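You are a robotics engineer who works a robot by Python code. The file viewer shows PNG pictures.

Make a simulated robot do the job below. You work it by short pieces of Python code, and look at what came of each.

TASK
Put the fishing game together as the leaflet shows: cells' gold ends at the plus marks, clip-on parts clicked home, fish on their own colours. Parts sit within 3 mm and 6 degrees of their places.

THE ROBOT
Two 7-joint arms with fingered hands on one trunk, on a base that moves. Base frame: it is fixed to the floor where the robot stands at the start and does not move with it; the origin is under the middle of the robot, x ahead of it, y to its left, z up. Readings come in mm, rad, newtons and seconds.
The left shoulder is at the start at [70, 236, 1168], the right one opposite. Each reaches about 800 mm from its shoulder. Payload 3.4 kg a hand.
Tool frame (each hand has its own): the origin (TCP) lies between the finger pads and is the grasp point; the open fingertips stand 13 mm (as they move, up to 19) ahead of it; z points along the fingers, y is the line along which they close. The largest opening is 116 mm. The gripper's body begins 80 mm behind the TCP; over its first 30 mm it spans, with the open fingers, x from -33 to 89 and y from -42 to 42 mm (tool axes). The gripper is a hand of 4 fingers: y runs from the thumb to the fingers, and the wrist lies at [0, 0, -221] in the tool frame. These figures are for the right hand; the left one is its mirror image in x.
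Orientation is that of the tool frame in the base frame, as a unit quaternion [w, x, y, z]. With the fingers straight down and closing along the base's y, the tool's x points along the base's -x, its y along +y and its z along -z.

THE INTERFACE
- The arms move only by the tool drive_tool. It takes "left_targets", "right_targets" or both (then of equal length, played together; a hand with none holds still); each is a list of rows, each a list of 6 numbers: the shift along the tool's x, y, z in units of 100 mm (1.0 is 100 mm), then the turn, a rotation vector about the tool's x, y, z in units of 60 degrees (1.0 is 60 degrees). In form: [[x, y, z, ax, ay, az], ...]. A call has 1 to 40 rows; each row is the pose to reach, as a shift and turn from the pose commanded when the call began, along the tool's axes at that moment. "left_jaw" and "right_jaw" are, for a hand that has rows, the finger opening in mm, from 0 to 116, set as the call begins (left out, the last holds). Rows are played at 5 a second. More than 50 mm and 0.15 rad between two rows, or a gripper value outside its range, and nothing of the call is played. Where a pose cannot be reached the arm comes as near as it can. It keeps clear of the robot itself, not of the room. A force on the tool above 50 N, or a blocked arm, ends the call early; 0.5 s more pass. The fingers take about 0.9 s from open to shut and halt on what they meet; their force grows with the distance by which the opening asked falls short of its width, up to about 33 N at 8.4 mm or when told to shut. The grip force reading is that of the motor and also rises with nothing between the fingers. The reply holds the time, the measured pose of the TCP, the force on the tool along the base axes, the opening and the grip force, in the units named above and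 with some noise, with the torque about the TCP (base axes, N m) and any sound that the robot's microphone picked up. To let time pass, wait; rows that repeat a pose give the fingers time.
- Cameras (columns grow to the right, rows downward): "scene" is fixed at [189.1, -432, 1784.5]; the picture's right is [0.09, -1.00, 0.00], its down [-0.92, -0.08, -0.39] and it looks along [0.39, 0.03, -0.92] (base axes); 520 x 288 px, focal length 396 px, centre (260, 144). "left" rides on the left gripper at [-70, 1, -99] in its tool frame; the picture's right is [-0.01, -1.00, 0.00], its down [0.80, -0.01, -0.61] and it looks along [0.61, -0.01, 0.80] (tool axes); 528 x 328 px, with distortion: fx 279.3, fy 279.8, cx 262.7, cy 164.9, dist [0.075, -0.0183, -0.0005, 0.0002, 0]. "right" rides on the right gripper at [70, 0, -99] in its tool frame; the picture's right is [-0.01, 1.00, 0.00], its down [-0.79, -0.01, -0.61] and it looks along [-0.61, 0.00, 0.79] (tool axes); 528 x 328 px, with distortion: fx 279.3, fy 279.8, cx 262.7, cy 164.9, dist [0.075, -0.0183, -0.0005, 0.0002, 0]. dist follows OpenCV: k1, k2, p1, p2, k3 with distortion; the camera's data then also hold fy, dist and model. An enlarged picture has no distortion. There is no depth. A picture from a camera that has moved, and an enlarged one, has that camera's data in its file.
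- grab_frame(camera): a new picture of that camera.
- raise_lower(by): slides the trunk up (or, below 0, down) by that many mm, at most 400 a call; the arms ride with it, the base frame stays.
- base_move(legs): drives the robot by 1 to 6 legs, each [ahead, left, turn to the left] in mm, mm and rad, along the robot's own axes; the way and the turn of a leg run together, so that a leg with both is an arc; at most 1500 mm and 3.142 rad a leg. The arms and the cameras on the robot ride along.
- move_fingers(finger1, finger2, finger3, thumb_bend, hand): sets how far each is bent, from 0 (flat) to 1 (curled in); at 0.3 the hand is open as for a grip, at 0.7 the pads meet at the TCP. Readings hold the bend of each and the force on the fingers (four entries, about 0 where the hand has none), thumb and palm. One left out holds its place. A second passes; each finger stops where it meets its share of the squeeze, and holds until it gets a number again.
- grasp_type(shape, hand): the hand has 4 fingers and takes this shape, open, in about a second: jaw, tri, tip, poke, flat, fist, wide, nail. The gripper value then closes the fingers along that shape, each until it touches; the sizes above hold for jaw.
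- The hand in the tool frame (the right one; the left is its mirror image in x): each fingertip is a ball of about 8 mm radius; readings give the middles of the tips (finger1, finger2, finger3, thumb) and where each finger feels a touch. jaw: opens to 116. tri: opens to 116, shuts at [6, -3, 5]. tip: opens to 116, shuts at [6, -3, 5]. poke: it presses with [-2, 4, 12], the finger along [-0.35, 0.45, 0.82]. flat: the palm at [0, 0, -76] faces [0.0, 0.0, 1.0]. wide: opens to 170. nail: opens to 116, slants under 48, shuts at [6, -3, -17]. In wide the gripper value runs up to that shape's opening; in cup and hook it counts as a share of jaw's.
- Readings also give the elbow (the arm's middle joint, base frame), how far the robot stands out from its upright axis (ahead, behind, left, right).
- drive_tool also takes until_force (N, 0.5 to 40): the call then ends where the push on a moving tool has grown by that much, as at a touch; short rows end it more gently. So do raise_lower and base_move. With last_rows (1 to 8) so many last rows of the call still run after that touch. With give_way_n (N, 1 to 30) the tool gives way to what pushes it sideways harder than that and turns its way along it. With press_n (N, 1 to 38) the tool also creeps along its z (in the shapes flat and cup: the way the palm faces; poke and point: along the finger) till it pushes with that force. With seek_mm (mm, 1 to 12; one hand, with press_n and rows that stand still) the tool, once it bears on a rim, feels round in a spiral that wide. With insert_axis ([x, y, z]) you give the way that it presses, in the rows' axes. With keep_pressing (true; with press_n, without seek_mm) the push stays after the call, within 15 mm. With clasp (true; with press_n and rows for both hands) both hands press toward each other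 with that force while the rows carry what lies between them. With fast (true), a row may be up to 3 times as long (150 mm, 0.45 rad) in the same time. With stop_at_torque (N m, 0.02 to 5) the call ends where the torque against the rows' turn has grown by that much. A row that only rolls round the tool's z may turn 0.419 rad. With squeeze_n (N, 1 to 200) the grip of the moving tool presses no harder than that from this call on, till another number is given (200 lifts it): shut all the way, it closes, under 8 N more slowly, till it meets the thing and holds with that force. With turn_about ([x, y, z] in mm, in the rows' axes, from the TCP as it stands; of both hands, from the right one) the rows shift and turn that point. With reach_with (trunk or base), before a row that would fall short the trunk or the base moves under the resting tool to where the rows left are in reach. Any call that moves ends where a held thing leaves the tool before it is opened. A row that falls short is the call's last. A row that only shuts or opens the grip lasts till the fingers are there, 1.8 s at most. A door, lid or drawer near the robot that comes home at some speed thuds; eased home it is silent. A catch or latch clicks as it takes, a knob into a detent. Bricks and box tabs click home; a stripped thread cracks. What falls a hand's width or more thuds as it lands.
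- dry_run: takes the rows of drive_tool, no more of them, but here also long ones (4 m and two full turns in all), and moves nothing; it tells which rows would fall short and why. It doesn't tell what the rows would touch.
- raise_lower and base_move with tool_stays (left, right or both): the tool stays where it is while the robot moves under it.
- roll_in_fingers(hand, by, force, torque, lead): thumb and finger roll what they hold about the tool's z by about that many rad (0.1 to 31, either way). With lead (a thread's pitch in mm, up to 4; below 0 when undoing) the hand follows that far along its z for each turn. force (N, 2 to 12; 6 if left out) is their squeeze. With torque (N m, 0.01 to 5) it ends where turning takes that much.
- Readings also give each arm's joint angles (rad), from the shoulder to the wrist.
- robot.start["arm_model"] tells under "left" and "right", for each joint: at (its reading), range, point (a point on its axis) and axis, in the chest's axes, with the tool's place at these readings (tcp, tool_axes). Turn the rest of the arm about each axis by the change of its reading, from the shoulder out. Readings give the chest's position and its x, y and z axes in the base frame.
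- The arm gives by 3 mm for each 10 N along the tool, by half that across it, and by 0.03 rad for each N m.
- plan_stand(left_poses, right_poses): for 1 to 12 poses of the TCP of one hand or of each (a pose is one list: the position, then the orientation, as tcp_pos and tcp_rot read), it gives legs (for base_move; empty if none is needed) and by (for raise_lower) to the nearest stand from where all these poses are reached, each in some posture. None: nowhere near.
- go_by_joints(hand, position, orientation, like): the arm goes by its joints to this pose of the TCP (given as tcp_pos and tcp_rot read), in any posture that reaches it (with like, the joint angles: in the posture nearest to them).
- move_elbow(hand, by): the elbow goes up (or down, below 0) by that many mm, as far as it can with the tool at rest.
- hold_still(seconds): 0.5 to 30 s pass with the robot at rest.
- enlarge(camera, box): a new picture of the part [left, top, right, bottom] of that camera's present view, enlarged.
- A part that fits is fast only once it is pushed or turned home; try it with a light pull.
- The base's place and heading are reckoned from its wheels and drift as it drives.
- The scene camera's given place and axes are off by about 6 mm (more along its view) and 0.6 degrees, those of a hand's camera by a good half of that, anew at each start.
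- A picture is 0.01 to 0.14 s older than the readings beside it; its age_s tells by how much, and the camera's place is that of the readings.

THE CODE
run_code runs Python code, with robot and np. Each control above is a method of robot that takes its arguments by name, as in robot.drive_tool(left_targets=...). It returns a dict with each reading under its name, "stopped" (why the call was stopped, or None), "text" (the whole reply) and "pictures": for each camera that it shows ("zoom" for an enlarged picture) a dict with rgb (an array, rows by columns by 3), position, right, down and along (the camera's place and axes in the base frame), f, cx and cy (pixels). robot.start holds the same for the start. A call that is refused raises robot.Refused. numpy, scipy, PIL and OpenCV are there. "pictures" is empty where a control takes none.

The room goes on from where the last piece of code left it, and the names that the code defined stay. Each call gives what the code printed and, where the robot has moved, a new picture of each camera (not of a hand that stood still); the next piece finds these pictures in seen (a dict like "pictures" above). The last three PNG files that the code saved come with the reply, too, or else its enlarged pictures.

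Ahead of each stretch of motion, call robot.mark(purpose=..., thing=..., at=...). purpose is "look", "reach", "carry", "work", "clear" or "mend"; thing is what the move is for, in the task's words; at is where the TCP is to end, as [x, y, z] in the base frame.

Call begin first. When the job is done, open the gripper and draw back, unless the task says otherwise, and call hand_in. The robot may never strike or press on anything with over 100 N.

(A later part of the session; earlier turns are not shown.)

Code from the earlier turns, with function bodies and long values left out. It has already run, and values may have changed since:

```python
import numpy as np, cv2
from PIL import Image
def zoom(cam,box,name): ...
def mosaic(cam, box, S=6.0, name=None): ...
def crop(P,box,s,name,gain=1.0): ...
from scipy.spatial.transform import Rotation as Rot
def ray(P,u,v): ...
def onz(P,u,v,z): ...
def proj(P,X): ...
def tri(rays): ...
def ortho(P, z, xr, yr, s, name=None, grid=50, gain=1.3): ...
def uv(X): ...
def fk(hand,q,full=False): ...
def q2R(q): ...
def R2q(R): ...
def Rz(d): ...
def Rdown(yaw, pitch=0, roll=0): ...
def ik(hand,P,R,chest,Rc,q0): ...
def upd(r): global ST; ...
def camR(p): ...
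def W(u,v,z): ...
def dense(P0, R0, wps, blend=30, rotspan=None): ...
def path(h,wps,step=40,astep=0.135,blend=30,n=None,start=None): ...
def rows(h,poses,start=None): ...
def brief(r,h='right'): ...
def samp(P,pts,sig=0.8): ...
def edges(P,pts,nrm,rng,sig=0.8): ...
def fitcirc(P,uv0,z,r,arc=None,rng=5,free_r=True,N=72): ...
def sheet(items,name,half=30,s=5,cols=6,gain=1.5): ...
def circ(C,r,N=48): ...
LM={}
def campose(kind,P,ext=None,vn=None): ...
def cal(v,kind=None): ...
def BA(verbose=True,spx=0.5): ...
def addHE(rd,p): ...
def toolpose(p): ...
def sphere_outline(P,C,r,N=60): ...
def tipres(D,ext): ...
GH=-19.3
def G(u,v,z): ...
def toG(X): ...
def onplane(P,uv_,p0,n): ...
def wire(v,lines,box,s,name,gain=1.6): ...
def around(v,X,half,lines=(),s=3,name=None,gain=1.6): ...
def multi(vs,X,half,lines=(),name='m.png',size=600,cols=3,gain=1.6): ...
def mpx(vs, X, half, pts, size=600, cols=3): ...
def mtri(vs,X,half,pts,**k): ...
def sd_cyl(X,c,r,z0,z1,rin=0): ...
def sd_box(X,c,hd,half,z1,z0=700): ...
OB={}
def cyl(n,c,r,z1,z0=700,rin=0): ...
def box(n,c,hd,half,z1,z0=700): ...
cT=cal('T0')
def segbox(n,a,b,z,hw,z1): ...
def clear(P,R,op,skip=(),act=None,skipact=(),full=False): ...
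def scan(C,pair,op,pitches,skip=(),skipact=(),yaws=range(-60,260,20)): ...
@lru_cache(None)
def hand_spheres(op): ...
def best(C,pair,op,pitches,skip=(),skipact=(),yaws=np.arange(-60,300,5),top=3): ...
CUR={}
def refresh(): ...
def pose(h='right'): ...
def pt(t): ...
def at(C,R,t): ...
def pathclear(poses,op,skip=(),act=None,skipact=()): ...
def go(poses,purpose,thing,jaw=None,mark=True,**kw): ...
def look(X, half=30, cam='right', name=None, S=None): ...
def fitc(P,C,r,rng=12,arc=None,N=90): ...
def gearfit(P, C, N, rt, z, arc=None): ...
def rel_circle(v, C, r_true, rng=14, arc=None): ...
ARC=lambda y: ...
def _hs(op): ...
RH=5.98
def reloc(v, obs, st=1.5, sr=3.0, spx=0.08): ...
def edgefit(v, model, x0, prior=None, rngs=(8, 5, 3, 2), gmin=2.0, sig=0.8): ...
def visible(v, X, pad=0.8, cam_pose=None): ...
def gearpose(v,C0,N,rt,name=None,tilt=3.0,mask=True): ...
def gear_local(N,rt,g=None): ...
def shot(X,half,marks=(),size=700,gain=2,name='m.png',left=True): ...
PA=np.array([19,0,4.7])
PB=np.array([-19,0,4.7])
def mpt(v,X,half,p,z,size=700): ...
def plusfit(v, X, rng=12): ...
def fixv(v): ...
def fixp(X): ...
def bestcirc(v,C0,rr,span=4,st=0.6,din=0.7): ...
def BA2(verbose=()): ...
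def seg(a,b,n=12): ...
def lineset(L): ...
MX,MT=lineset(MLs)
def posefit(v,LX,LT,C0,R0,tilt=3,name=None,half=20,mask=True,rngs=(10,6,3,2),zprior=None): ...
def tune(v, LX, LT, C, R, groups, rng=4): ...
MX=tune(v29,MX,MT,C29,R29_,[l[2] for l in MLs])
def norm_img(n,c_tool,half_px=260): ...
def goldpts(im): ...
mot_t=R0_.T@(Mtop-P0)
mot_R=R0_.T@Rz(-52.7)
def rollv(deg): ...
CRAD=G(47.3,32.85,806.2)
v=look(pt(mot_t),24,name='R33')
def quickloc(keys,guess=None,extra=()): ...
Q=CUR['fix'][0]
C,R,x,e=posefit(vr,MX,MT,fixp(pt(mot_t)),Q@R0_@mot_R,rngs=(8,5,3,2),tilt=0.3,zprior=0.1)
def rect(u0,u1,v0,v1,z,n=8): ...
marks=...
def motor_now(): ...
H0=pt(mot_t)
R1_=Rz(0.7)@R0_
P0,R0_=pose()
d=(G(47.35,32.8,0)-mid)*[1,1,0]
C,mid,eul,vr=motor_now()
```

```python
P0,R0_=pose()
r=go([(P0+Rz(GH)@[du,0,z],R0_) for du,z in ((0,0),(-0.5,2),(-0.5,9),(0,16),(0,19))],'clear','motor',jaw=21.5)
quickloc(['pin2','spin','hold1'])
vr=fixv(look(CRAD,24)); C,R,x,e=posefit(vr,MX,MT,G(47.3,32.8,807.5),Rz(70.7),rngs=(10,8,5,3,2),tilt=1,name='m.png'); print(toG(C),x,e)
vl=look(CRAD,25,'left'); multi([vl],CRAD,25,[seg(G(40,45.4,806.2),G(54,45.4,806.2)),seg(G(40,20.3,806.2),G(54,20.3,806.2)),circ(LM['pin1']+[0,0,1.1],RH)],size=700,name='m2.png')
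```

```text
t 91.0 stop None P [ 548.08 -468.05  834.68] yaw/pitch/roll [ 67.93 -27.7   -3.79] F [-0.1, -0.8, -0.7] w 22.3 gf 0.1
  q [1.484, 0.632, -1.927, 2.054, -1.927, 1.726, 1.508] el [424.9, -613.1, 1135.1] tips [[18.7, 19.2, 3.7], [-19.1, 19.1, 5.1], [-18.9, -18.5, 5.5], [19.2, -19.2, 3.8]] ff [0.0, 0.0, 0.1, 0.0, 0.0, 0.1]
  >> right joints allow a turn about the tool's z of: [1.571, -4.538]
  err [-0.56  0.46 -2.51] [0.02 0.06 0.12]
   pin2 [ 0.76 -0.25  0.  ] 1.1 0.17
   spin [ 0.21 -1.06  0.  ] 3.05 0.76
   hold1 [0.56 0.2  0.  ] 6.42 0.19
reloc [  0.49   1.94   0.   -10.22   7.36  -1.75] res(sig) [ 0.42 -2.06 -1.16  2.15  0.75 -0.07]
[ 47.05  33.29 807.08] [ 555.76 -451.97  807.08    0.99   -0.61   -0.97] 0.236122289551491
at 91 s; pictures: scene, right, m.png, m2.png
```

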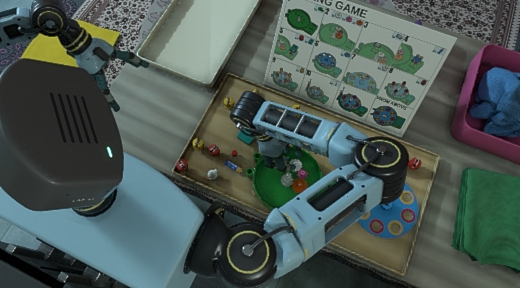

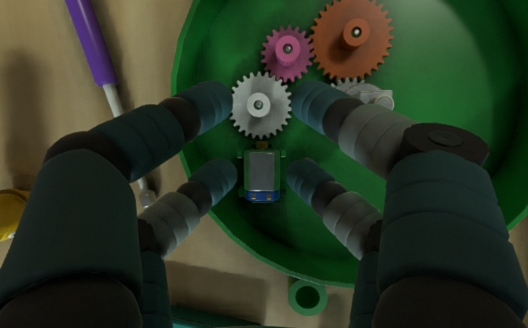

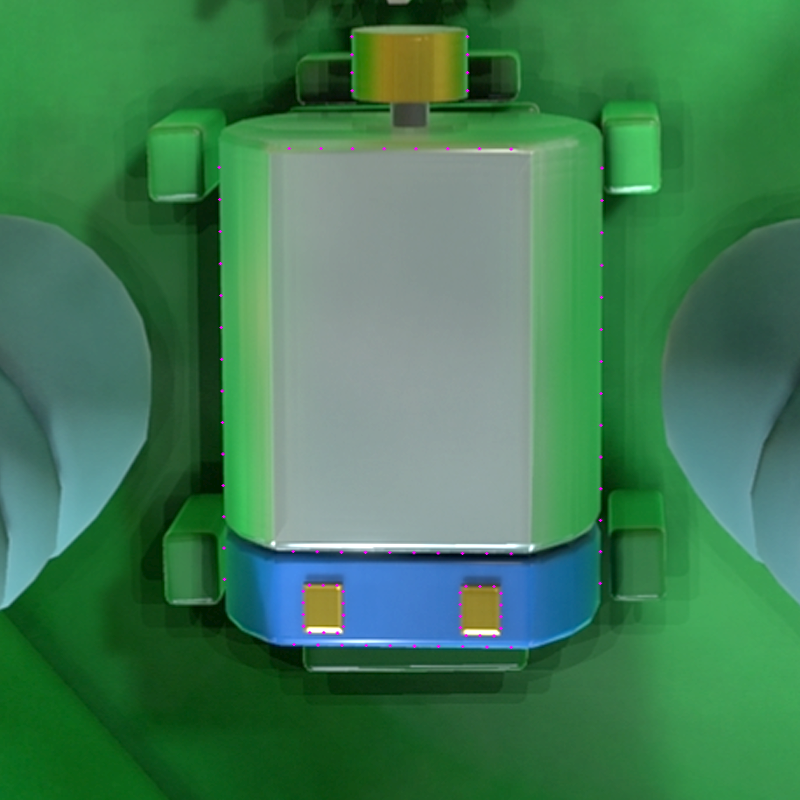

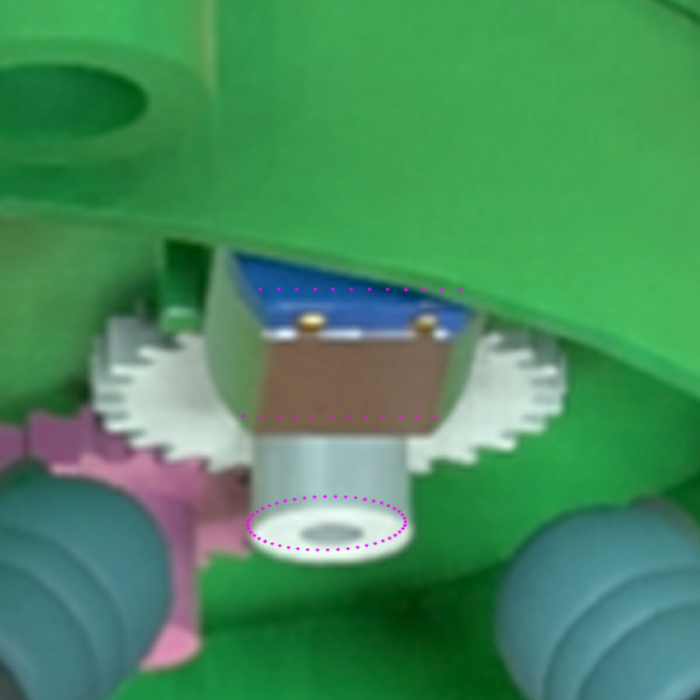

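```python
P0,R0_=pose(); d=(G(47.2,33.0,0)-fixp(pt(PB)))*[1,1,0]; zb=fixp(pt(PB))[2]; print(d,zb)
r=go([(P0+d*a,R0_) for a in (0.6,1,1)],'work','motor',jaw=0,squeeze_n=12)
P0,R0_=pose()
r=go([(P0+[0,0,z],R0_) for z in (-3,-6,-8,-10,-12,-14,-16)],'work','motor',until_force=18)
print(r['text'])
vl=look(CRAD,25,'left'); multi([vl],CRAD,25,[seg(G(40,45.4,806.2),G(54,45.4,806.2)),seg(G(40,20.3,806.2),G(54,20.3,806.2)),circ(LM['pin1']+[0,0,1.1],RH)],size=700,name='m2.png')
```

```text
[ 2.35  1.72 -0.  ] 821.3516274882238
t 92.2 stop None P [ 550.24 -465.48  836.28] yaw/pitch/roll [ 67.96 -27.68  -3.76] F [-0.8, -0.9, -0.7] w 0.0 gf 0.0
  q [1.484, 0.625, -1.923, 2.046, -1.923, 1.73, 1.506] el [428.1, -611.6, 1133.9] tips [[19.3, 8.9, 3.6], [-18.7, 6.7, 5.1], [-18.6, -7.0, 5.4], [18.8, -5.9, 5.9]] ff [0.1, 0.1, 0.1, 0.1, 0.1, 0.0]
  >> right joints allow a turn about the tool's z of: [1.571, -4.538]
  err [-0.2   0.85  1.6 ] [0.03 0.02 0.01]
t 94.2 stop stopped in row 7 (right hand): the force on the tool changed by as much as was asked; the commanded pose now lies on the row's line, as far along as the tool got P [ 550.26 -467.14  827.88] yaw/pitch/roll [ 68.09 -27.6   -3.5 ] F [-1.8, 0.0, 2.9] w 0.0 gf 12.8
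  q [1.47, 0.62, -1.929, 2.032, -1.936, 1.717, 1.501] el [425.1, -609.4, 1130.8] tips [[18.8, 7.4, 4.2], [-19.2, 4.8, 4.4], [-18.7, -4.6, 4.8], [18.3, -4.0, 3.0]] ff [0.0, 0.0, 0.0, 0.0, 0.0, 0.1]
  >> right joints allow a turn about the tool's z of: [1.571, -4.538]
  >> heard: snap
  >> stopped in row 7 (right hand): the force on the tool changed by as much as was asked; the commanded pose now lies on the row's line, as far along as the tool got
  err [ 0.02 -1.66  7.6 ] [0.16 0.18 0.02]
t: 94.2
left_tcp_pos: [657.3, -52.9, 955.0]
left_tcp_rot: [-0.212, -0.557, 0.789, -0.152]
left_wrist_force: [-0.8, 0.6, 0.2]
left_ft_torque: [-0.02, 0.0, 0.02]
left_gripper_width: 115.7
left_grasp_force: 0.0
left_shape: jaw
left_bend: [0.3, 0.3, 0.3, 0.3]
left_finger forces: [0.0, 0.1, 0.0, 0.0, 0.0, 0.0]
left_fingertips: [[-18.6, 66.3, 4.5], [19.5, 65.9, 5.1], [18.4, -66.5, 4.8], [-19.7, -65.4, 4.9]]
left_joint angles: [1.288, 1.651, -1.365, 2.334, -1.178, 1.176, 0.588]
left_elbow: [511.7, 296.4, 1173.5]
right_tcp_pos: [550.7, -465.8, 830.5]
right_tcp_rot: [-0.182, -0.55, 0.8, -0.158]
right_wrist_force: [-1.8, 0.0, 2.9]
right_ft_torque: [0.06, 0.03, 0.0]
right_gripper_width: 0.0
right_grasp_force: 12.8
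right_shape: tip
right_bend: [0.71, 0.71, 0.71, 0.7]
right_finger forces: [0.0, 0.0, 0.0, 0.0, 0.0, 0.1]
right_fingertips: [[18.8, 7.4, 4.2], [-19.2, 4.8, 4.4], [-18.7, -4.6, 4.8], [18.3, -4.0, 3.0]]
right_joint angles: [1.47, 0.62, -1.929, 2.032, -1.936, 1.717, 1.501]
right_elbow: [425.1, -609.4, 1130.8]
right joints allow a turn about the tool's z of: [1.571, -4.538]
trunk travel left (down, up): [-673.0, 267.0]
robot x, y, heading: [265.3, -155.5, -0.351]
stands out: [419.0, 263.0, 577.0, 440.0]
chest position: [268.7, -155.6, 1165.5]
chest axes: [[0.9403, -0.3404, -0.0017], [0.3404, 0.9403, -0.0009], [0.0019, 0.0003, 1.0]]
heard: snap
stopped in row 7 (right hand): the force on the tool changed by as much as was asked; the commanded pose now lies on the row's line, as far along as the tool got
at 94 s; pictures: scene, right, m2.png
```

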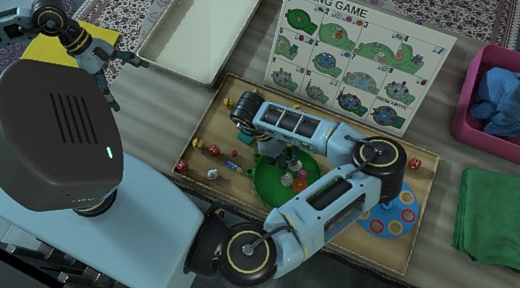

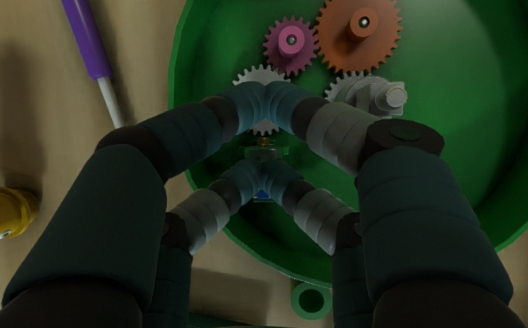

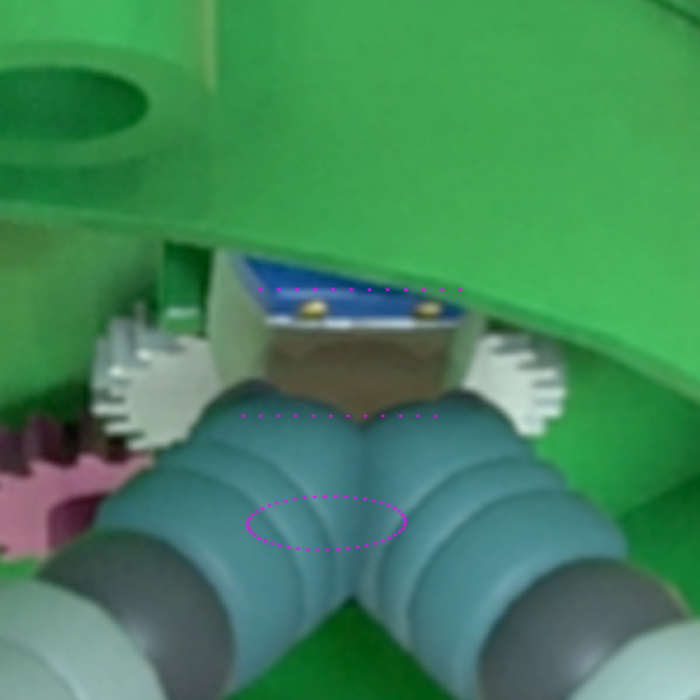

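```python
box('motor',G(47.3,32.9,0),GH,(10,12.6),806.2)
vs=['T0','R1','R0','L1','R26','L2']; X0=G(3,-121,806)
multi(vs,X0,42,[],size=600,cols=3,gain=2.2)
```

```text
at 94 s; pictures: m.png
```

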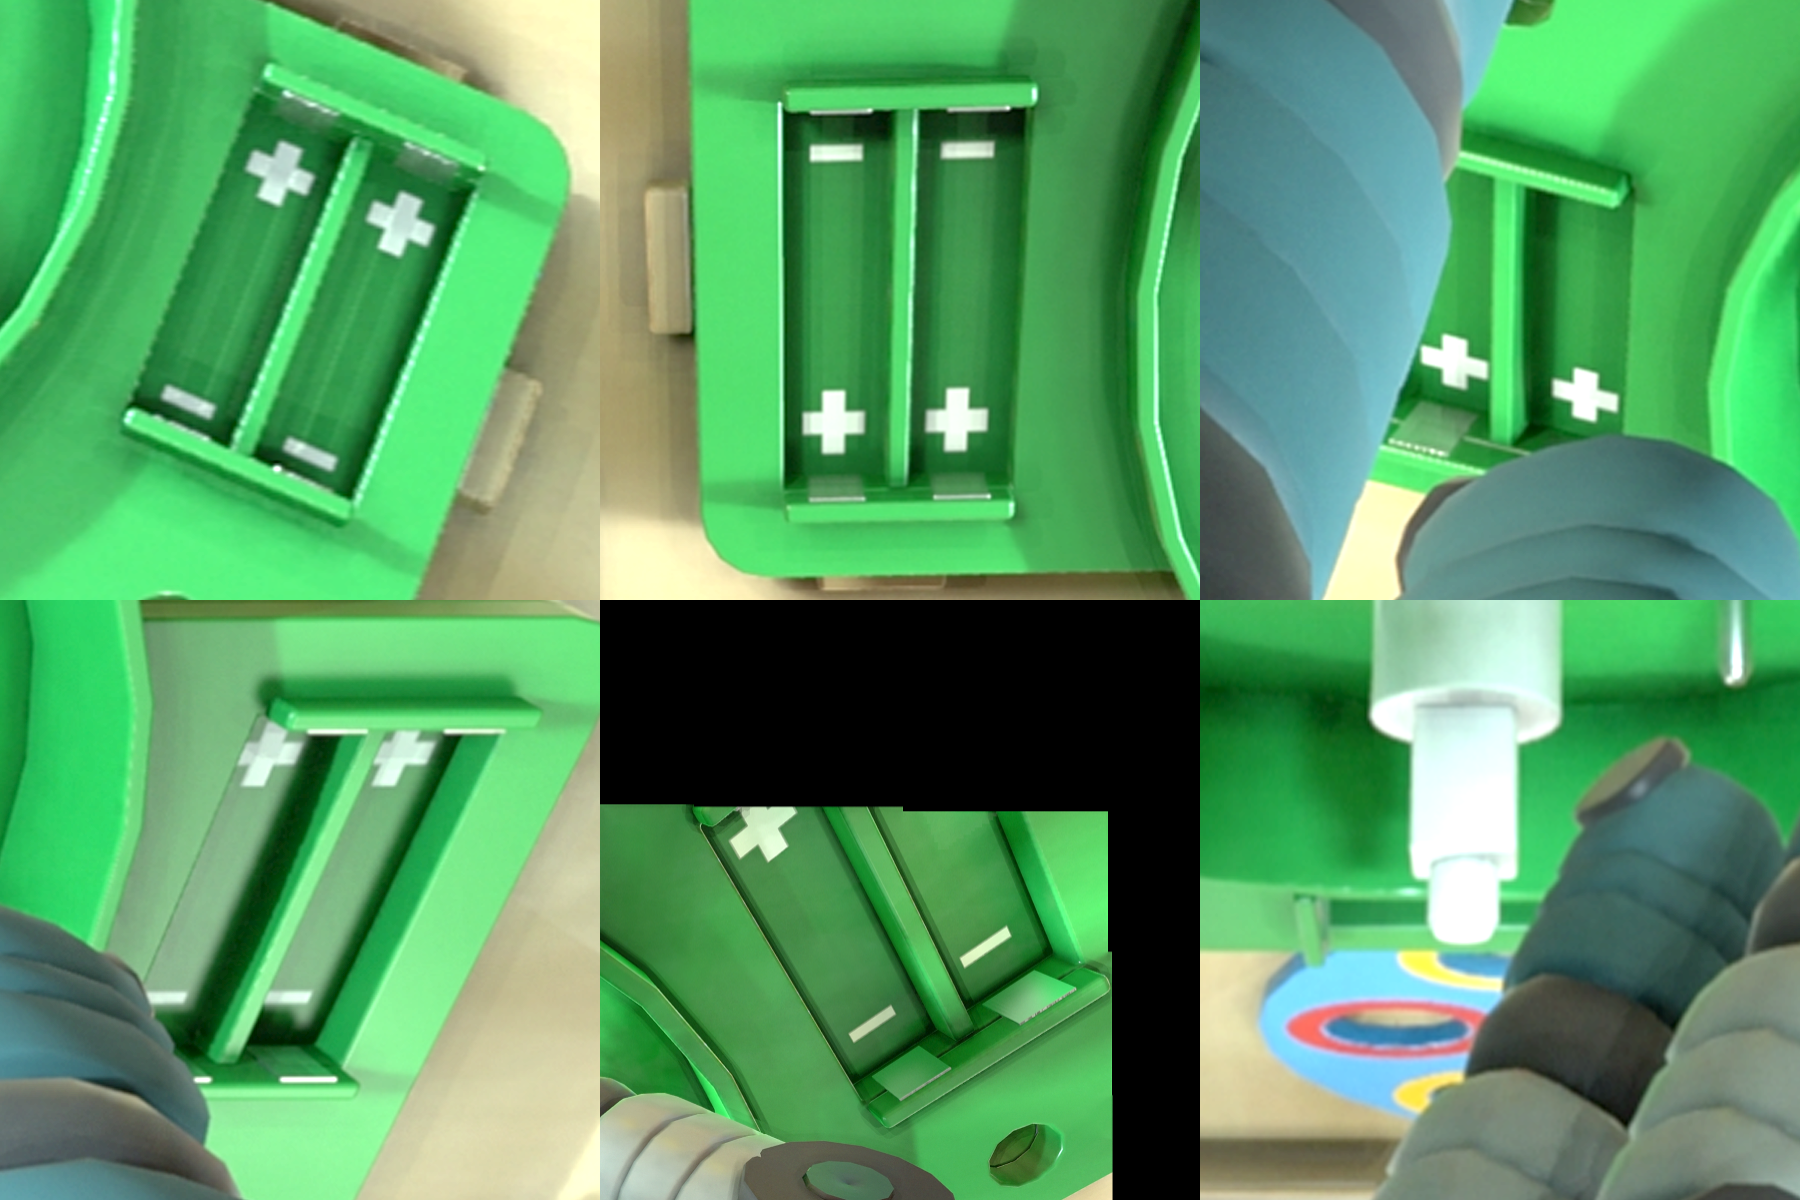

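```python
for nm,p in {'farwall L top':[(271,69),(1011,509),(286,718)],'farwall R top':[(483,160),(790,513),(538,717)],'nearwall L top':[(132,415),(1034,95),(884,1122)],'nearwall R top':[(350,505),(791,100),(1106,987),(352,1092)],
 'divider far':[(362,143),(899,484)],'divider near':[(241,452),(225,1058),(961,1036)],'contact near1':[(980,108),(926,1085)],'contact near2':[(840,112),(1048,1006),(308,1079)],'contact far1':[(961,496),(336,732)],'contact far2':[(836,498),(474,732),(430,155)],
 'bay near L':[(1030,110),(857,1098)],'bay near R':[(781,112),(1081,964),(345,1066)]}.items():
    X,e=mtri(vs,X0,42,p); print(nm,toG(X),e)
```

```text
farwall L top [  30.89 -104.62  811.1 ] [0.55, 0.12, 0.44]
farwall R top [  30.86 -136.67  811.64] [0.01, 0.16, 0.15]
nearwall L top [ -23.71 -104.85  811.61] [0.36, 0.15, 0.22]
nearwall R top [ -23.63 -136.62  812.19] [0.45, 0.22, 0.14, 0.32]
divider far [  27.89 -120.64  807.51] [0.27, 0.27]
divider near [ -21.09 -120.44  806.47] [0.64, 0.36, 0.34]
contact near1 [ -22.23 -111.85  811.36] [0.18, 0.18]
contact near2 [ -22.1  -130.05  810.96] [0.05, 0.07, 0.1]
contact far1 [  28.81 -111.76  810.99] [0.1, 0.1]
contact far2 [  28.76 -129.82  811.05] [0.13, 0.02, 0.11]
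bay near L [ -20.96 -104.19  805.77] [0.27, 0.27]
bay near R [ -21.72 -137.43  807.13] [0.4, 0.29, 0.29]
at 94 s; pictures: none, as the robot has not moved
```

```python
OB.pop('baywalls'); box('ew1',G(30.9,-120.8,0),GH,(1.4,17),812.2); box('ew2',G(-23.65,-120.8,0),GH,(1.4,17),812.2); box('deck',G(-8,-115,0),GH,(58,36),805.9); box('divider',G(3.5,-121,0),GH,(26,1.3),806.5)
PC=np.array([0,0,4.7])
a=onz(cT,365,585,793.4); b=onz(cT,461,637,793.4); BA_c=(a+b)/2; BA_h=np.degrees(np.arctan2(*(b-a)[[1,0]])); print(BA_c,BA_h,toG(BA_c))
Rg=Rdown(BA_h+180,0)
print(clear(*at(BA_c*[1,1,0]+[0,0,795.8],Rg,PC),24,('batA','floor'),full=True))
for ro in (0,6,12):
  for dz in (6,8,10):
    R=Rot.from_rotvec(Rz(GH)@[np.radians(ro),0,0]).as_matrix()@Rdown(160.7,0); C=G(3.5,-112,806.45+dz)
    print(ro,dz,clear(*at(C,R,PC+[0,0,2.3]),10,full=True)[:2],clear(*at(C,R,PC+[0,0,2.3]),16,full=True)[:2])
P0,R0_=pose()
ps=path('right',[(P0+[0,0,30],R0_),at(BA_c*[1,1,0]+[4,-8,852],Rg,PC),at(BA_c*[1,1,0]+[0,0,822],Rg,PC)],step=36,blend=[18,20])
print(len(ps),pathclear(ps[1:],24))
```

```text
[ 525.73 -324.3   793.4 ] -114.27204045042703 [-23.49 143.86 793.4 ]
[(-7.9, 'knob', 'Bt'), (-7.0, 'duck', 'Bf'), (11.3, 'hold1', 'Af'), (14.3, 'hold2', 'At')]
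0 6 [(-0.7, 'ew2', 'Bt'), (-0.5, 'ew1', 'At')] [(-2.0, 'wall', 'Bt'), (-0.7, 'ew2', 'Bt')]
0 8 [(0.3, 'ew2', 'Bt'), (0.5, 'ew1', 'At')] [(-0.8, 'wall', 'Bt'), (0.3, 'ew2', 'Bt')]
0 10 [(1.6, 'ew2', 'Bt'), (1.8, 'ew1', 'At')] [(0.2, 'wall', 'Bt'), (1.6, 'ew2', 'Bt')]
6 6 [(-1.2, 'deck', 'At'), (-1.2, 'ew2', 'Bt')] [(-1.6, 'deck', 'At'), (-1.2, 'ew2', 'Bt')]
6 8 [(-0.5, 'ew2', 'Bt'), (-0.2, 'ew1', 'At')] [(-0.6, 'ew2', 'Bt'), (-0.4, 'ew1', 'At')]
6 10 [(0.7, 'ew2', 'Bt'), (0.8, 'ew1', 'At')] [(0.5, 'ew2', 'Bt'), (0.7, 'ew1', 'At')]
12 6 [(-2.6, 'deck', 'At'), (-1.5, 'divider', 'At')] [(-3.3, 'deck', 'At'), (-1.4, 'ew2', 'Bt')]
12 8 [(-1.0, 'ew2', 'Bt'), (-0.8, 'ew1', 'At')] [(-1.3, 'deck', 'At'), (-1.2, 'ew2', 'Bt')]
12 10 [(-0.2, 'ew2', 'Bt'), (0.1, 'ew1', 'At')] [(-0.5, 'ew2', 'Bt'), (-0.2, 'ew1', 'At')]
7 (5.3, 'duck', 'Bt')
at 94 s; pictures: none, as the robot has not moved
```

```python
KN0=onz(cT,416,523,805); DK0=onz(cT,283,662,808)
vs=['T0','R0','L1','L2']
multi(vs,KN0-[0,0,8],18,[],size=450,cols=4,name='m.png')
multi(vs,DK0-[0,0,4],28,[],size=450,cols=4,name='m2.png',gain=1.4)
multi(['T0','L1'],G(-15,170,800),65,[[G(u,v_,795) for u in range(-80,50,10) for v_ in range(110,240,10)]],size=800,name='m3.png')
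print(toG(KN0),toG(DK0))
```

```text
[ 10.96 158.26 805.  ] [-72.15 181.69 808.  ]
at 94 s; pictures: m.png, m2.png, m3.png
```

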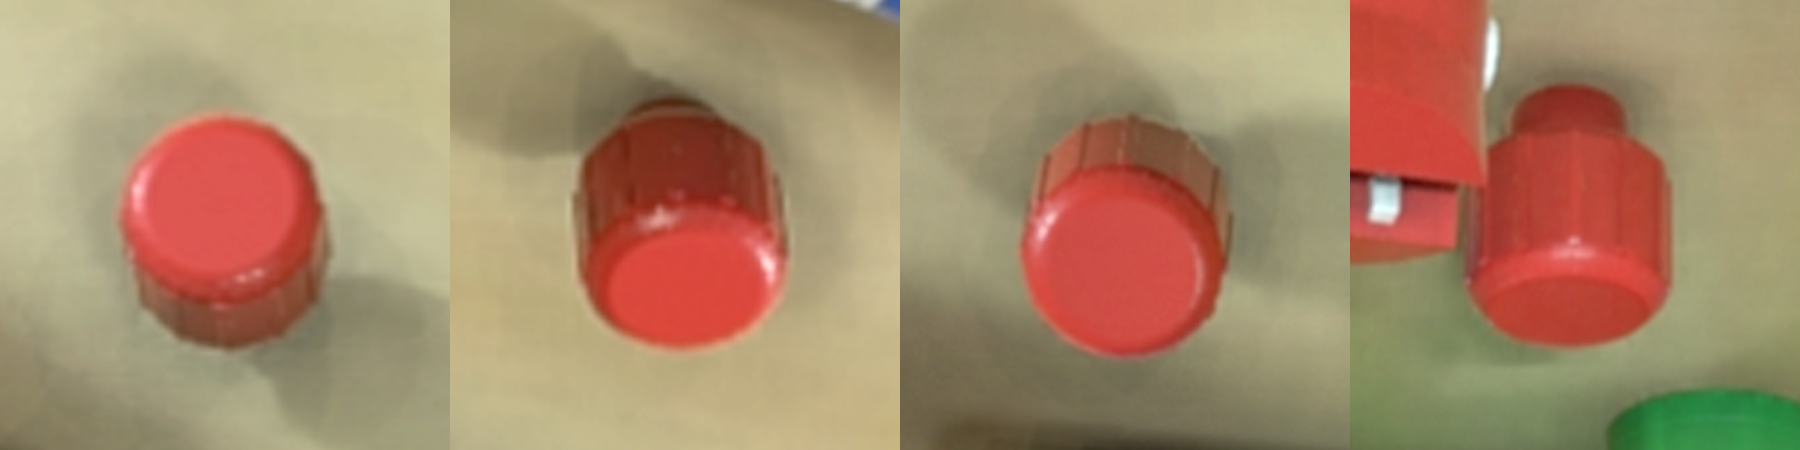

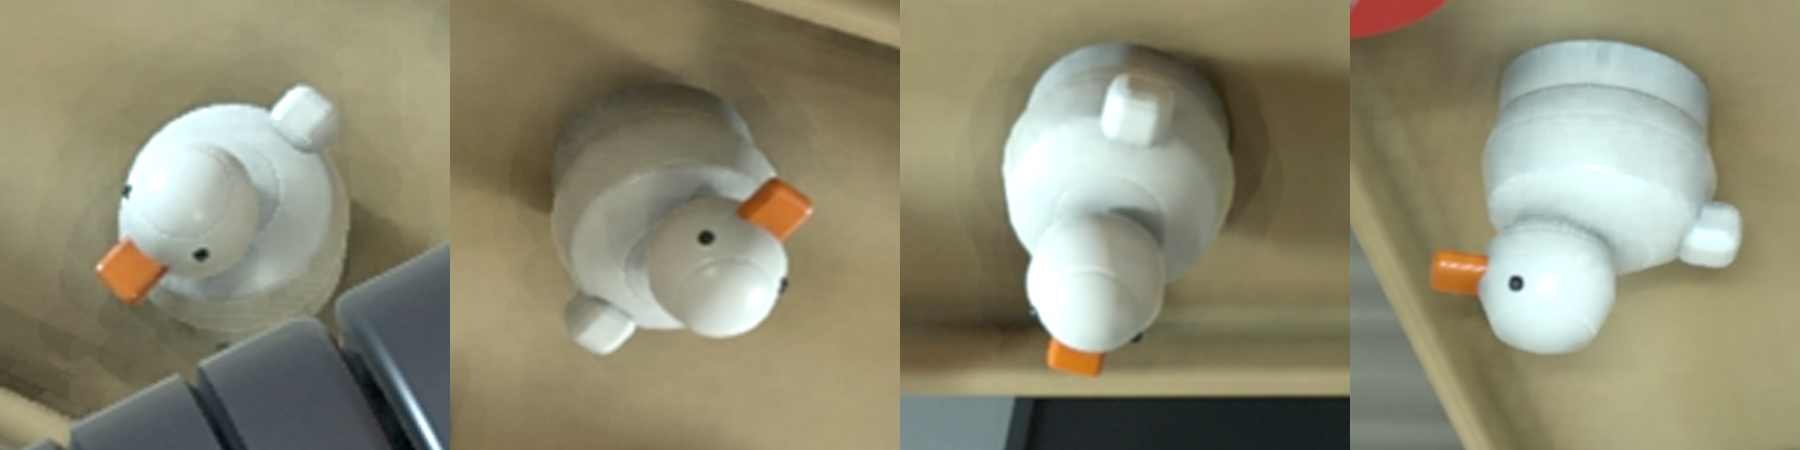

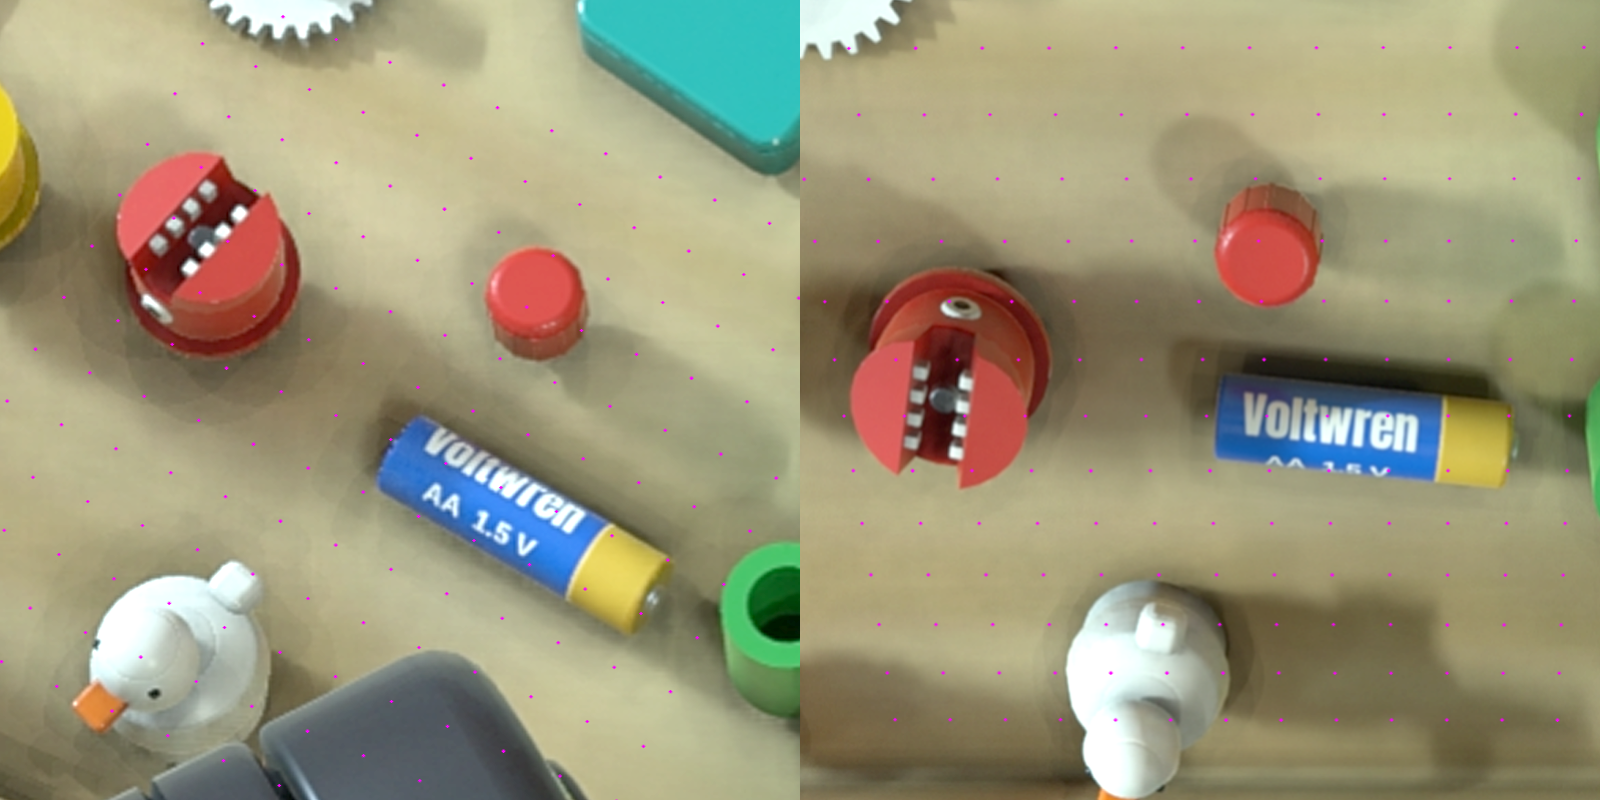

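```python
KT,e=mtri(vs,KN0-[0,0,8],18,[(222,197),(688,289),(1122,266),(1571,311)],size=450,cols=4); print('knob top',toG(KT),e)
DP={}
for nm,p in {'head':[(184,194),(724,293),(1093,311),(1553,333)],'tail':[(302,114),(600,333),(1133,120),(1713,250)],'beak':[(130,272),(778,209),(1074,360),(1457,276)],'eyeR':[(201,254),(707,238),(1137,339)],'eyeL':[(126,190),(784,286),(1033,313),(1516,284)]}.items():
    DP[nm],e=mtri(vs,DK0-[0,0,4],28,p,size=450,cols=4); print(nm,toG(DP[nm]),e)
DH=np.degrees(np.arctan2(*(DP['beak']-DP['tail'])[[1,0]])); print('duck heading',DH,np.degrees(np.arctan2(*(DP['eyeL']-DP['eyeR'])[[1,0]])))
DC=DP['head']-Rz(DH)@[4,0,0]
lines=[circ(DC*[1,1,0]+[0,0,z],rr) for z,rr in ((786.2,12.5),(794,12.5),(802,13.7),(810,11.5))]
multi(vs,DK0-[0,0,4],28,lines,size=450,cols=4,name='m2.png',gain=1.4)
multi(vs,KN0-[0,0,8],18,[circ(KT*[1,1,0]+[0,0,z],rr) for z,rr in ((786.2,4.7),(793,8),(KT[2]-2,8),(KT[2],6))],size=450,cols=4,name='m.png')
cyl('knob',KT,8.2,KT[2]); cyl('duck',DC,13.8,810); cyl('duckhead',DP['head'],8,DP['head'][2]); cyl('ducktail',DP['tail'],4,DP['tail'][2]+0.5)
for pair,yaw,sg in (('A',BA_h+180,1),('B',BA_h,-1),('B',BA_h+180,-1),('A',BA_h,1)):
    for off in (0,5):
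        o=[]
        for p in (0,10,20,30,40):
            C=BA_c*[1,1,0]+[0,0,796.4]+Rz(BA_h)@[off,0,0]
            o.append(clear(*at(C,Rdown(yaw,sg*p),PA if pair=='A' else PB),20,('batA','floor'))[:2])
        print(pair,round(yaw),off,o)
```

```text
knob top [ 10.57 158.17 804.5 ] [0.17, 0.24, 0.08, 0.05]
head [-74.06 184.15 819.77] [0.48, 0.4, 0.05, 0.9]
tail [-55.39 179.22 806.1 ] [0.3, 0.28, 0.15, 0.16]
beak [-84.85 187.5  814.29] [0.43, 0.2, 0.59, 0.22]
eyeR [-79.93 179.54 817.44] [0.16, 0.19, 0.07]
eyeL [-76.33 191.8  817.29] [0.21, 0.07, 0.24, 0.15]
duck heading 144.9907087664401 54.31895720160632
A 66 0 [(-0.8, 'ducktail'), (1.8, 'ducktail'), (4.5, 'ducktail'), (6.5, 'knob'), (5.7, 'hold1')]
A 66 5 [(-2.1, 'ducktail'), (1.4, 'ducktail'), (4.5, 'knob'), (6.9, 'knob'), (3.5, 'hold1')]
B -114 0 [(-0.8, 'ducktail'), (1.8, 'ducktail'), (4.5, 'ducktail'), (6.5, 'knob'), (5.7, 'hold1')]
B -114 5 [(-2.1, 'ducktail'), (1.4, 'ducktail'), (4.5, 'knob'), (6.9, 'knob'), (3.5, 'hold1')]
B 66 0 [(-1.3, 'hold2'), (-0.9, 'hold2'), (-0.7, 'knob'), (-2.8, 'knob'), (-4.9, 'knob')]
B 66 5 [(-3.4, 'hold2'), (-3.2, 'hold2'), (-2.5, 'hold2'), (-0.7, 'hold2'), (-2.2, 'knob')]
A -114 0 [(-1.3, 'hold2'), (-0.9, 'hold2'), (-0.7, 'knob'), (-2.8, 'knob'), (-4.9, 'knob')]
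A -114 5 [(-3.4, 'hold2'), (-3.2, 'hold2'), (-2.5, 'hold2'), (-0.7, 'hold2'), (-2.6, 'yf2')]
at 94 s; pictures: m2.png, m.png
```

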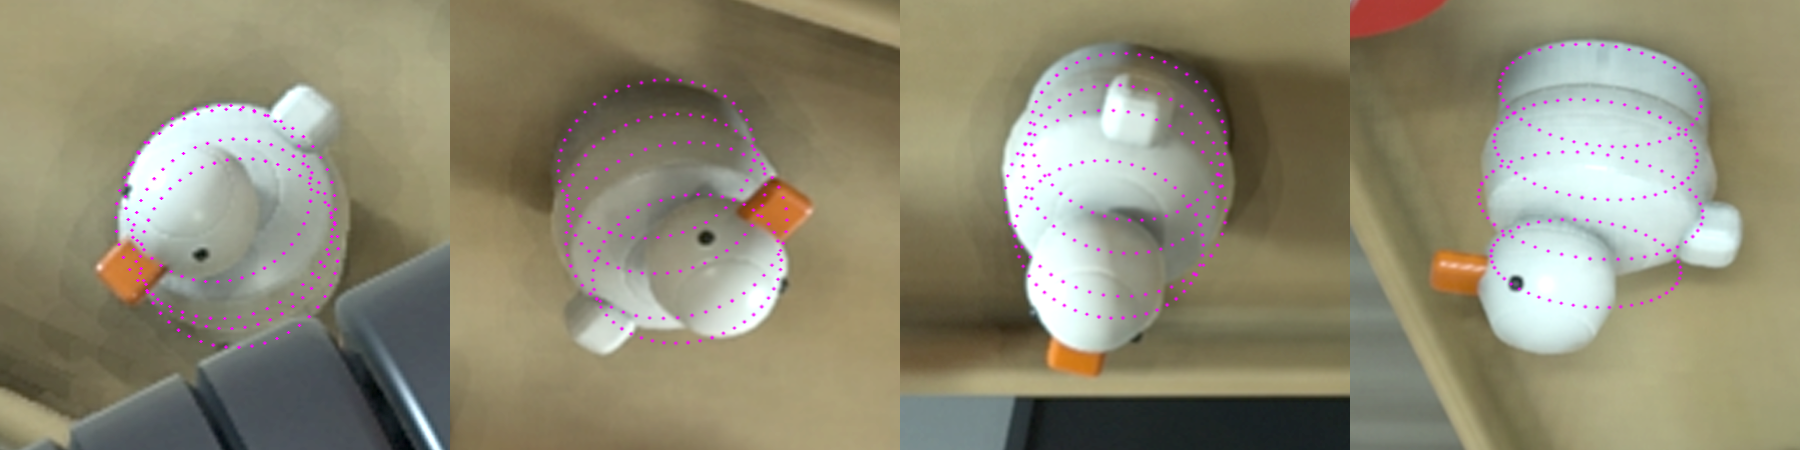

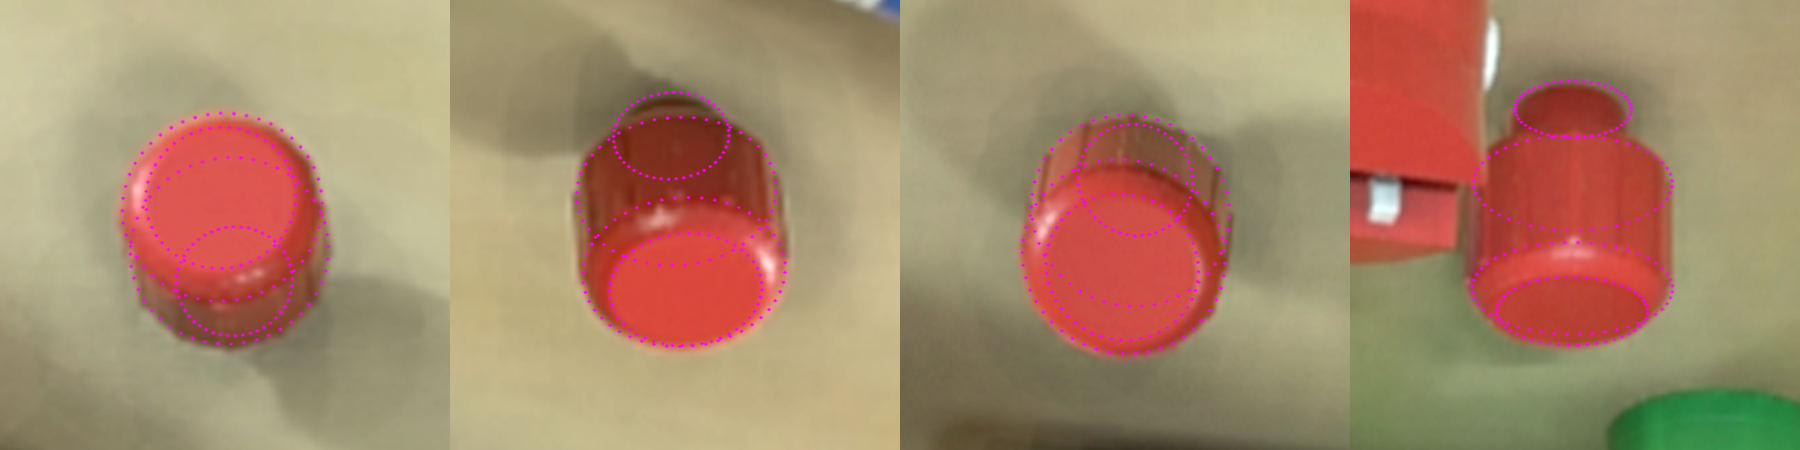

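```python
for ro in (-16,-8,0):
  for dz in (4,6,8):
    R=Rot.from_rotvec(Rz(GH)@[np.radians(-ro),0,0]).as_matrix()@Rdown(160.7,20); C=G(3.5,-112,806.45+dz)+Rot.from_rotvec(Rz(GH)@[np.radians(-ro),0,0]).as_matrix()@[0,0,2.9]
    print(-ro,dz,clear(*at(C,R,PA),(10,0),full=True)[:2],clear(*at(C,R,PA),16,full=True)[:2])
Rg=Rdown(BA_h+180,20); P0,R0_=pose()
ps=path('right',[(P0+[0,0,28],R0_),at(BA_c*[1,1,0]+[4,-8,850],Rg,PA),at(BA_c*[1,1,0]+[0,0,818],Rg,PA)],step=36,blend=[18,20])
print(len(ps),pathclear(ps[1:],22))
r=go(ps,'reach','cell',jaw=21)
v=look(BA_c,36,name='R34'); multi([v],BA_c,34,[[BA_c]],size=900)
```

```text
16 4 [(-5.7, 'deck', 'At'), (-3.4, 'divider', 'At')] [(-6.5, 'deck', 'At'), (-1.5, 'divider', 'At')]
16 6 [(-3.7, 'deck', 'At'), (-1.8, 'divider', 'At')] [(-4.5, 'deck', 'At'), (-0.5, 'divider', 'At')]
16 8 [(-1.7, 'deck', 'At'), (0.0, 'divider', 'At')] [(-2.5, 'deck', 'At'), (0.9, 'divider', 'At')]
8 4 [(-3.9, 'deck', 'At'), (-1.9, 'divider', 'At')] [(-4.3, 'deck', 'At'), (-1.6, 'wall', 'At')]
8 6 [(-1.9, 'deck', 'At'), (-0.1, 'divider', 'At')] [(-2.3, 'deck', 'At'), (-0.8, 'wall', 'At')]
8 8 [(0.1, 'deck', 'At'), (1.8, 'divider', 'At')] [(-0.3, 'deck', 'At'), (0.1, 'wall', 'At')]
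0 4 [(-1.9, 'deck', 'At'), (-1.4, 'wall', 'At')] [(-3.7, 'wall', 'At'), (-1.9, 'deck', 'At')]
0 6 [(-0.3, 'wall', 'At'), (0.1, 'deck', 'At')] [(-2.7, 'wall', 'At'), (0.1, 'deck', 'At')]
0 8 [(0.8, 'wall', 'At'), (2.1, 'deck', 'At')] [(-1.4, 'wall', 'At'), (2.1, 'deck', 'At')]
10 (9.1, 'spin2', 'At')
t 96.7 stop None P [ 533.2  -308.02  828.72] yaw/pitch/roll [65.66 19.75 -0.02] F [-0.3, 0.0, 0.8] w 20.9 gf 0.1
  q [1.239, 0.855, -1.754, 2.328, -2.049, 1.07, 1.611] el [365.4, -646.3, 1098.3] tips [[18.7, 19.4, 4.2], [-18.8, 17.7, 5.3], [-18.2, -17.6, 4.7], [18.6, -18.6, 5.4]] ff [0.0, 0.0, 0.0, 0.0, 0.1, 0.1]
  >> right joints allow a turn about the tool's z of: [1.571, -5.061]
  err [ 0.79  1.47 -0.19] [-0.24  0.09 -0.08]
at 97 s; pictures: scene, right, m.png
```

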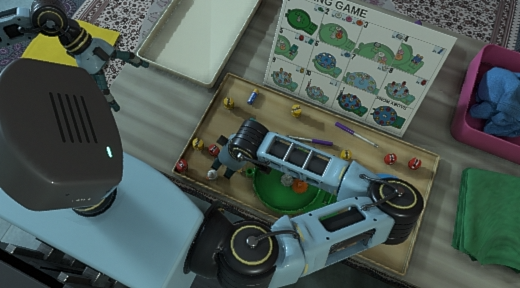

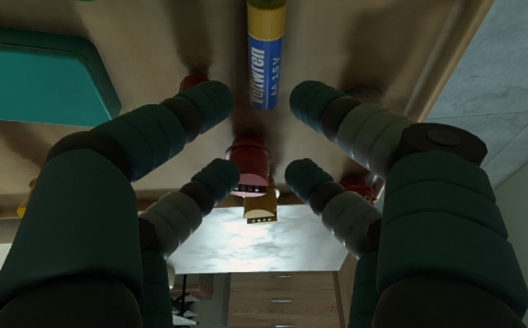

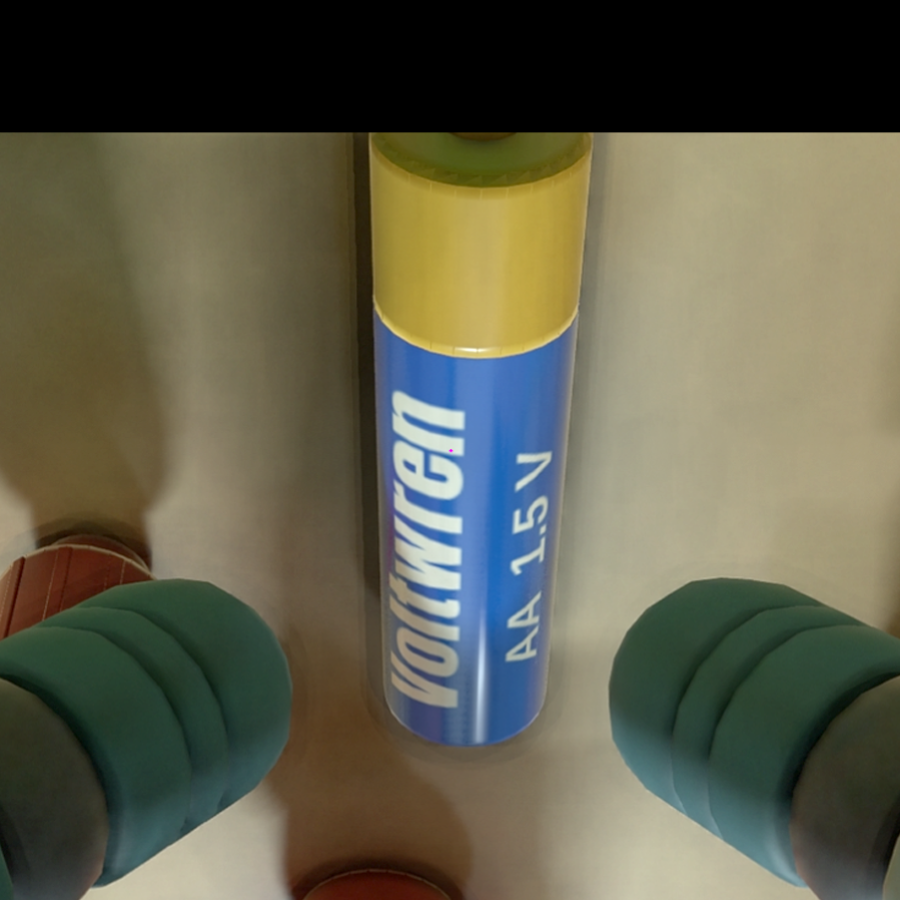

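```python
def axis_of(hd,pit): return Rz(hd)@np.array([np.cos(np.radians(pit)),0,np.sin(np.radians(pit))])
def cylmodel(v,C,a,sils,arcs):
    # sils: (x0,x1,r,n); arcs: (x,r,halfangle deg,n): arcs face the camera
    X=[];T=[]; w=v['position']-C; w=w-a*(w@a); D=np.linalg.norm(w); w=w/D; s=np.cross(a,w)
    for x0,x1,r_,n in sils:
        for sg in (1,-1):
            off=r_*(sg*s*np.sqrt(1-(r_/D)**2)+w*r_/D)
            X.append(C+off+np.linspace(x0,x1,n)[:,None]*a); T.append(np.tile(a,(n,1)))
    for x,r_,h,n in arcs:
        t=np.radians(np.linspace(-h,h,n))[:,None]; X.append(C+x*a+r_*(np.cos(t)*w+np.sin(t)*s)); T.append(-np.sin(t)*w+np.cos(t)*s)
    return np.vstack(X),np.vstack(T)
for n,C0 in (('R34',BA_c+Rz(BA_h)@[0,-2,0]),('L1',BA_c),('T0',BA_c)):
    vv=cal(n)
    if n=='R34': C0=(mpt(vv,BA_c,34,(474,450),793.4,900))
    mod=lambda y:cylmodel(vv,np.array([y[0],y[1],793.4]),axis_of(y[2],0),[(-22,20,y[3],24)],[(-y[4],y[3]-.25,60,14),(y[4],y[3]-.15,60,14),(y[5],y[3],60,14)])
    y,e=edgefit(vv,mod,[C0[0],C0[1],BA_h,7.1,24.3,12.5],rngs=(12,8,5,3,2) if n=='R34' else (4,3,2)); print(n,y,e)
    if n=='R34': around(vv,BA_c,34,[mod(y)[0]],800,'m.png'); yA=y
```

```text
R34 [ 524.51 -323.26 -115.96    7.15   23.96   12.7 ] 0.22918010883351472
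L1 [ 526.05 -324.03 -116.04    7.02   24.02   12.47] 0.2453247394258441
T0 [ 525.73 -323.98 -115.56    6.86   24.18   12.51] 0.2075410953153466
at 97 s; pictures: m.png
```

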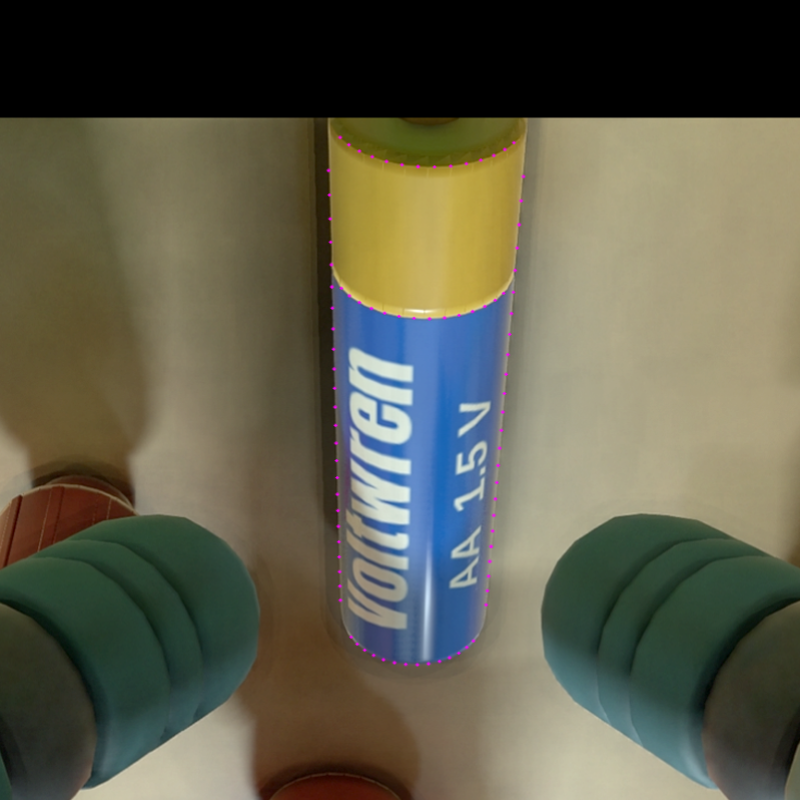

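```python
def batfit(v,C0,hd,pit=0,name=None,ptol=0.01,rngs=(14,9,5,3,2),mask=True):
    S=[(-22,21,7.05,30)]; A=[(-24.05,6.8,60,14),(24.05,6.9,60,14),(12.55,7.05,60,14)]
    X0_,_=cylmodel(v,np.array(C0),axis_of(hd,pit),S,A); p=proj(v,X0_); H,Wd=v['rgb'].shape[:2]
    m=(visible(v,X0_,1.5) if mask else np.ones(len(X0_),bool))&(p[:,0]>8)&(p[:,1]>30)&(p[:,0]<Wd-8)&(p[:,1]<H-8)
    def mod(y): X,T=cylmodel(v,y[:3],axis_of(y[3],y[4]),S,A); return X[m],T[m]
    y,e=edgefit(v,mod,np.r_[C0,hd,pit],lambda y:[(y[4]-pit)/ptol*0.3],rngs)
    if name: around(v,y[:3],33,[mod(y)[0]],700,name)
    return y[:3],y[3],y[4],e
C,hd,pit,e=batfit(v,[yA[0],yA[1],793.4],yA[2],rngs=(5,3,2)); print(C,hd,pit,e)
P0,R0_=pose(); Rg=Rdown(hd+180,20); H0=pt(PA); d=C+[0,0,3.0]-H0; print(d)
ps=[at(H0+d*np.array([a,a,b]),Rg,PA) for a,b in ((0.7,0.25),(1,0.58),(1,0.83),(1,0.95),(1,1))]
r=go(ps,'reach','cell')
v=look(C,34,name='R35'); C,hd,pit,e=batfit(v,C,hd,name='m.png'); print(C,hd,e,'rel',Rz(hd).T@(pt(PA)-C))
```

```text
[ 524.64 -323.15  793.25] -116.06894853862524 0.013236442302346373 0.5672987506178042
[ -1.84  -0.29 -21.63]
t 98.2 stop None P [ 531.67 -309.24  807.12] yaw/pitch/roll [64.28 19.75 -0.03] F [0.8, 0.0, -0.9] w 20.9 gf 0.1
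  q [1.19, 0.85, -1.78, 2.299, -2.122, 1.04, 1.637] el [363.2, -642.3, 1087.3] tips [[18.7, 19.4, 4.2], [-18.8, 17.7, 5.3], [-18.2, -17.6, 4.7], [18.6, -18.6, 5.4]] ff [0.0, 0.1, 0.0, 0.0, 0.0, 0.1]
  >> right joints allow a turn about the tool's z of: [2.269, -5.236]
  err [-0.11 -0.68 -0.04] [-0.24  0.08  0.34]
[ 524.83 -323.93  793.04] -115.91273441100607 0.44060683785678334 rel [ 0.09 -0.21  3.24]
at 98 s; pictures: scene, right, m.png
```

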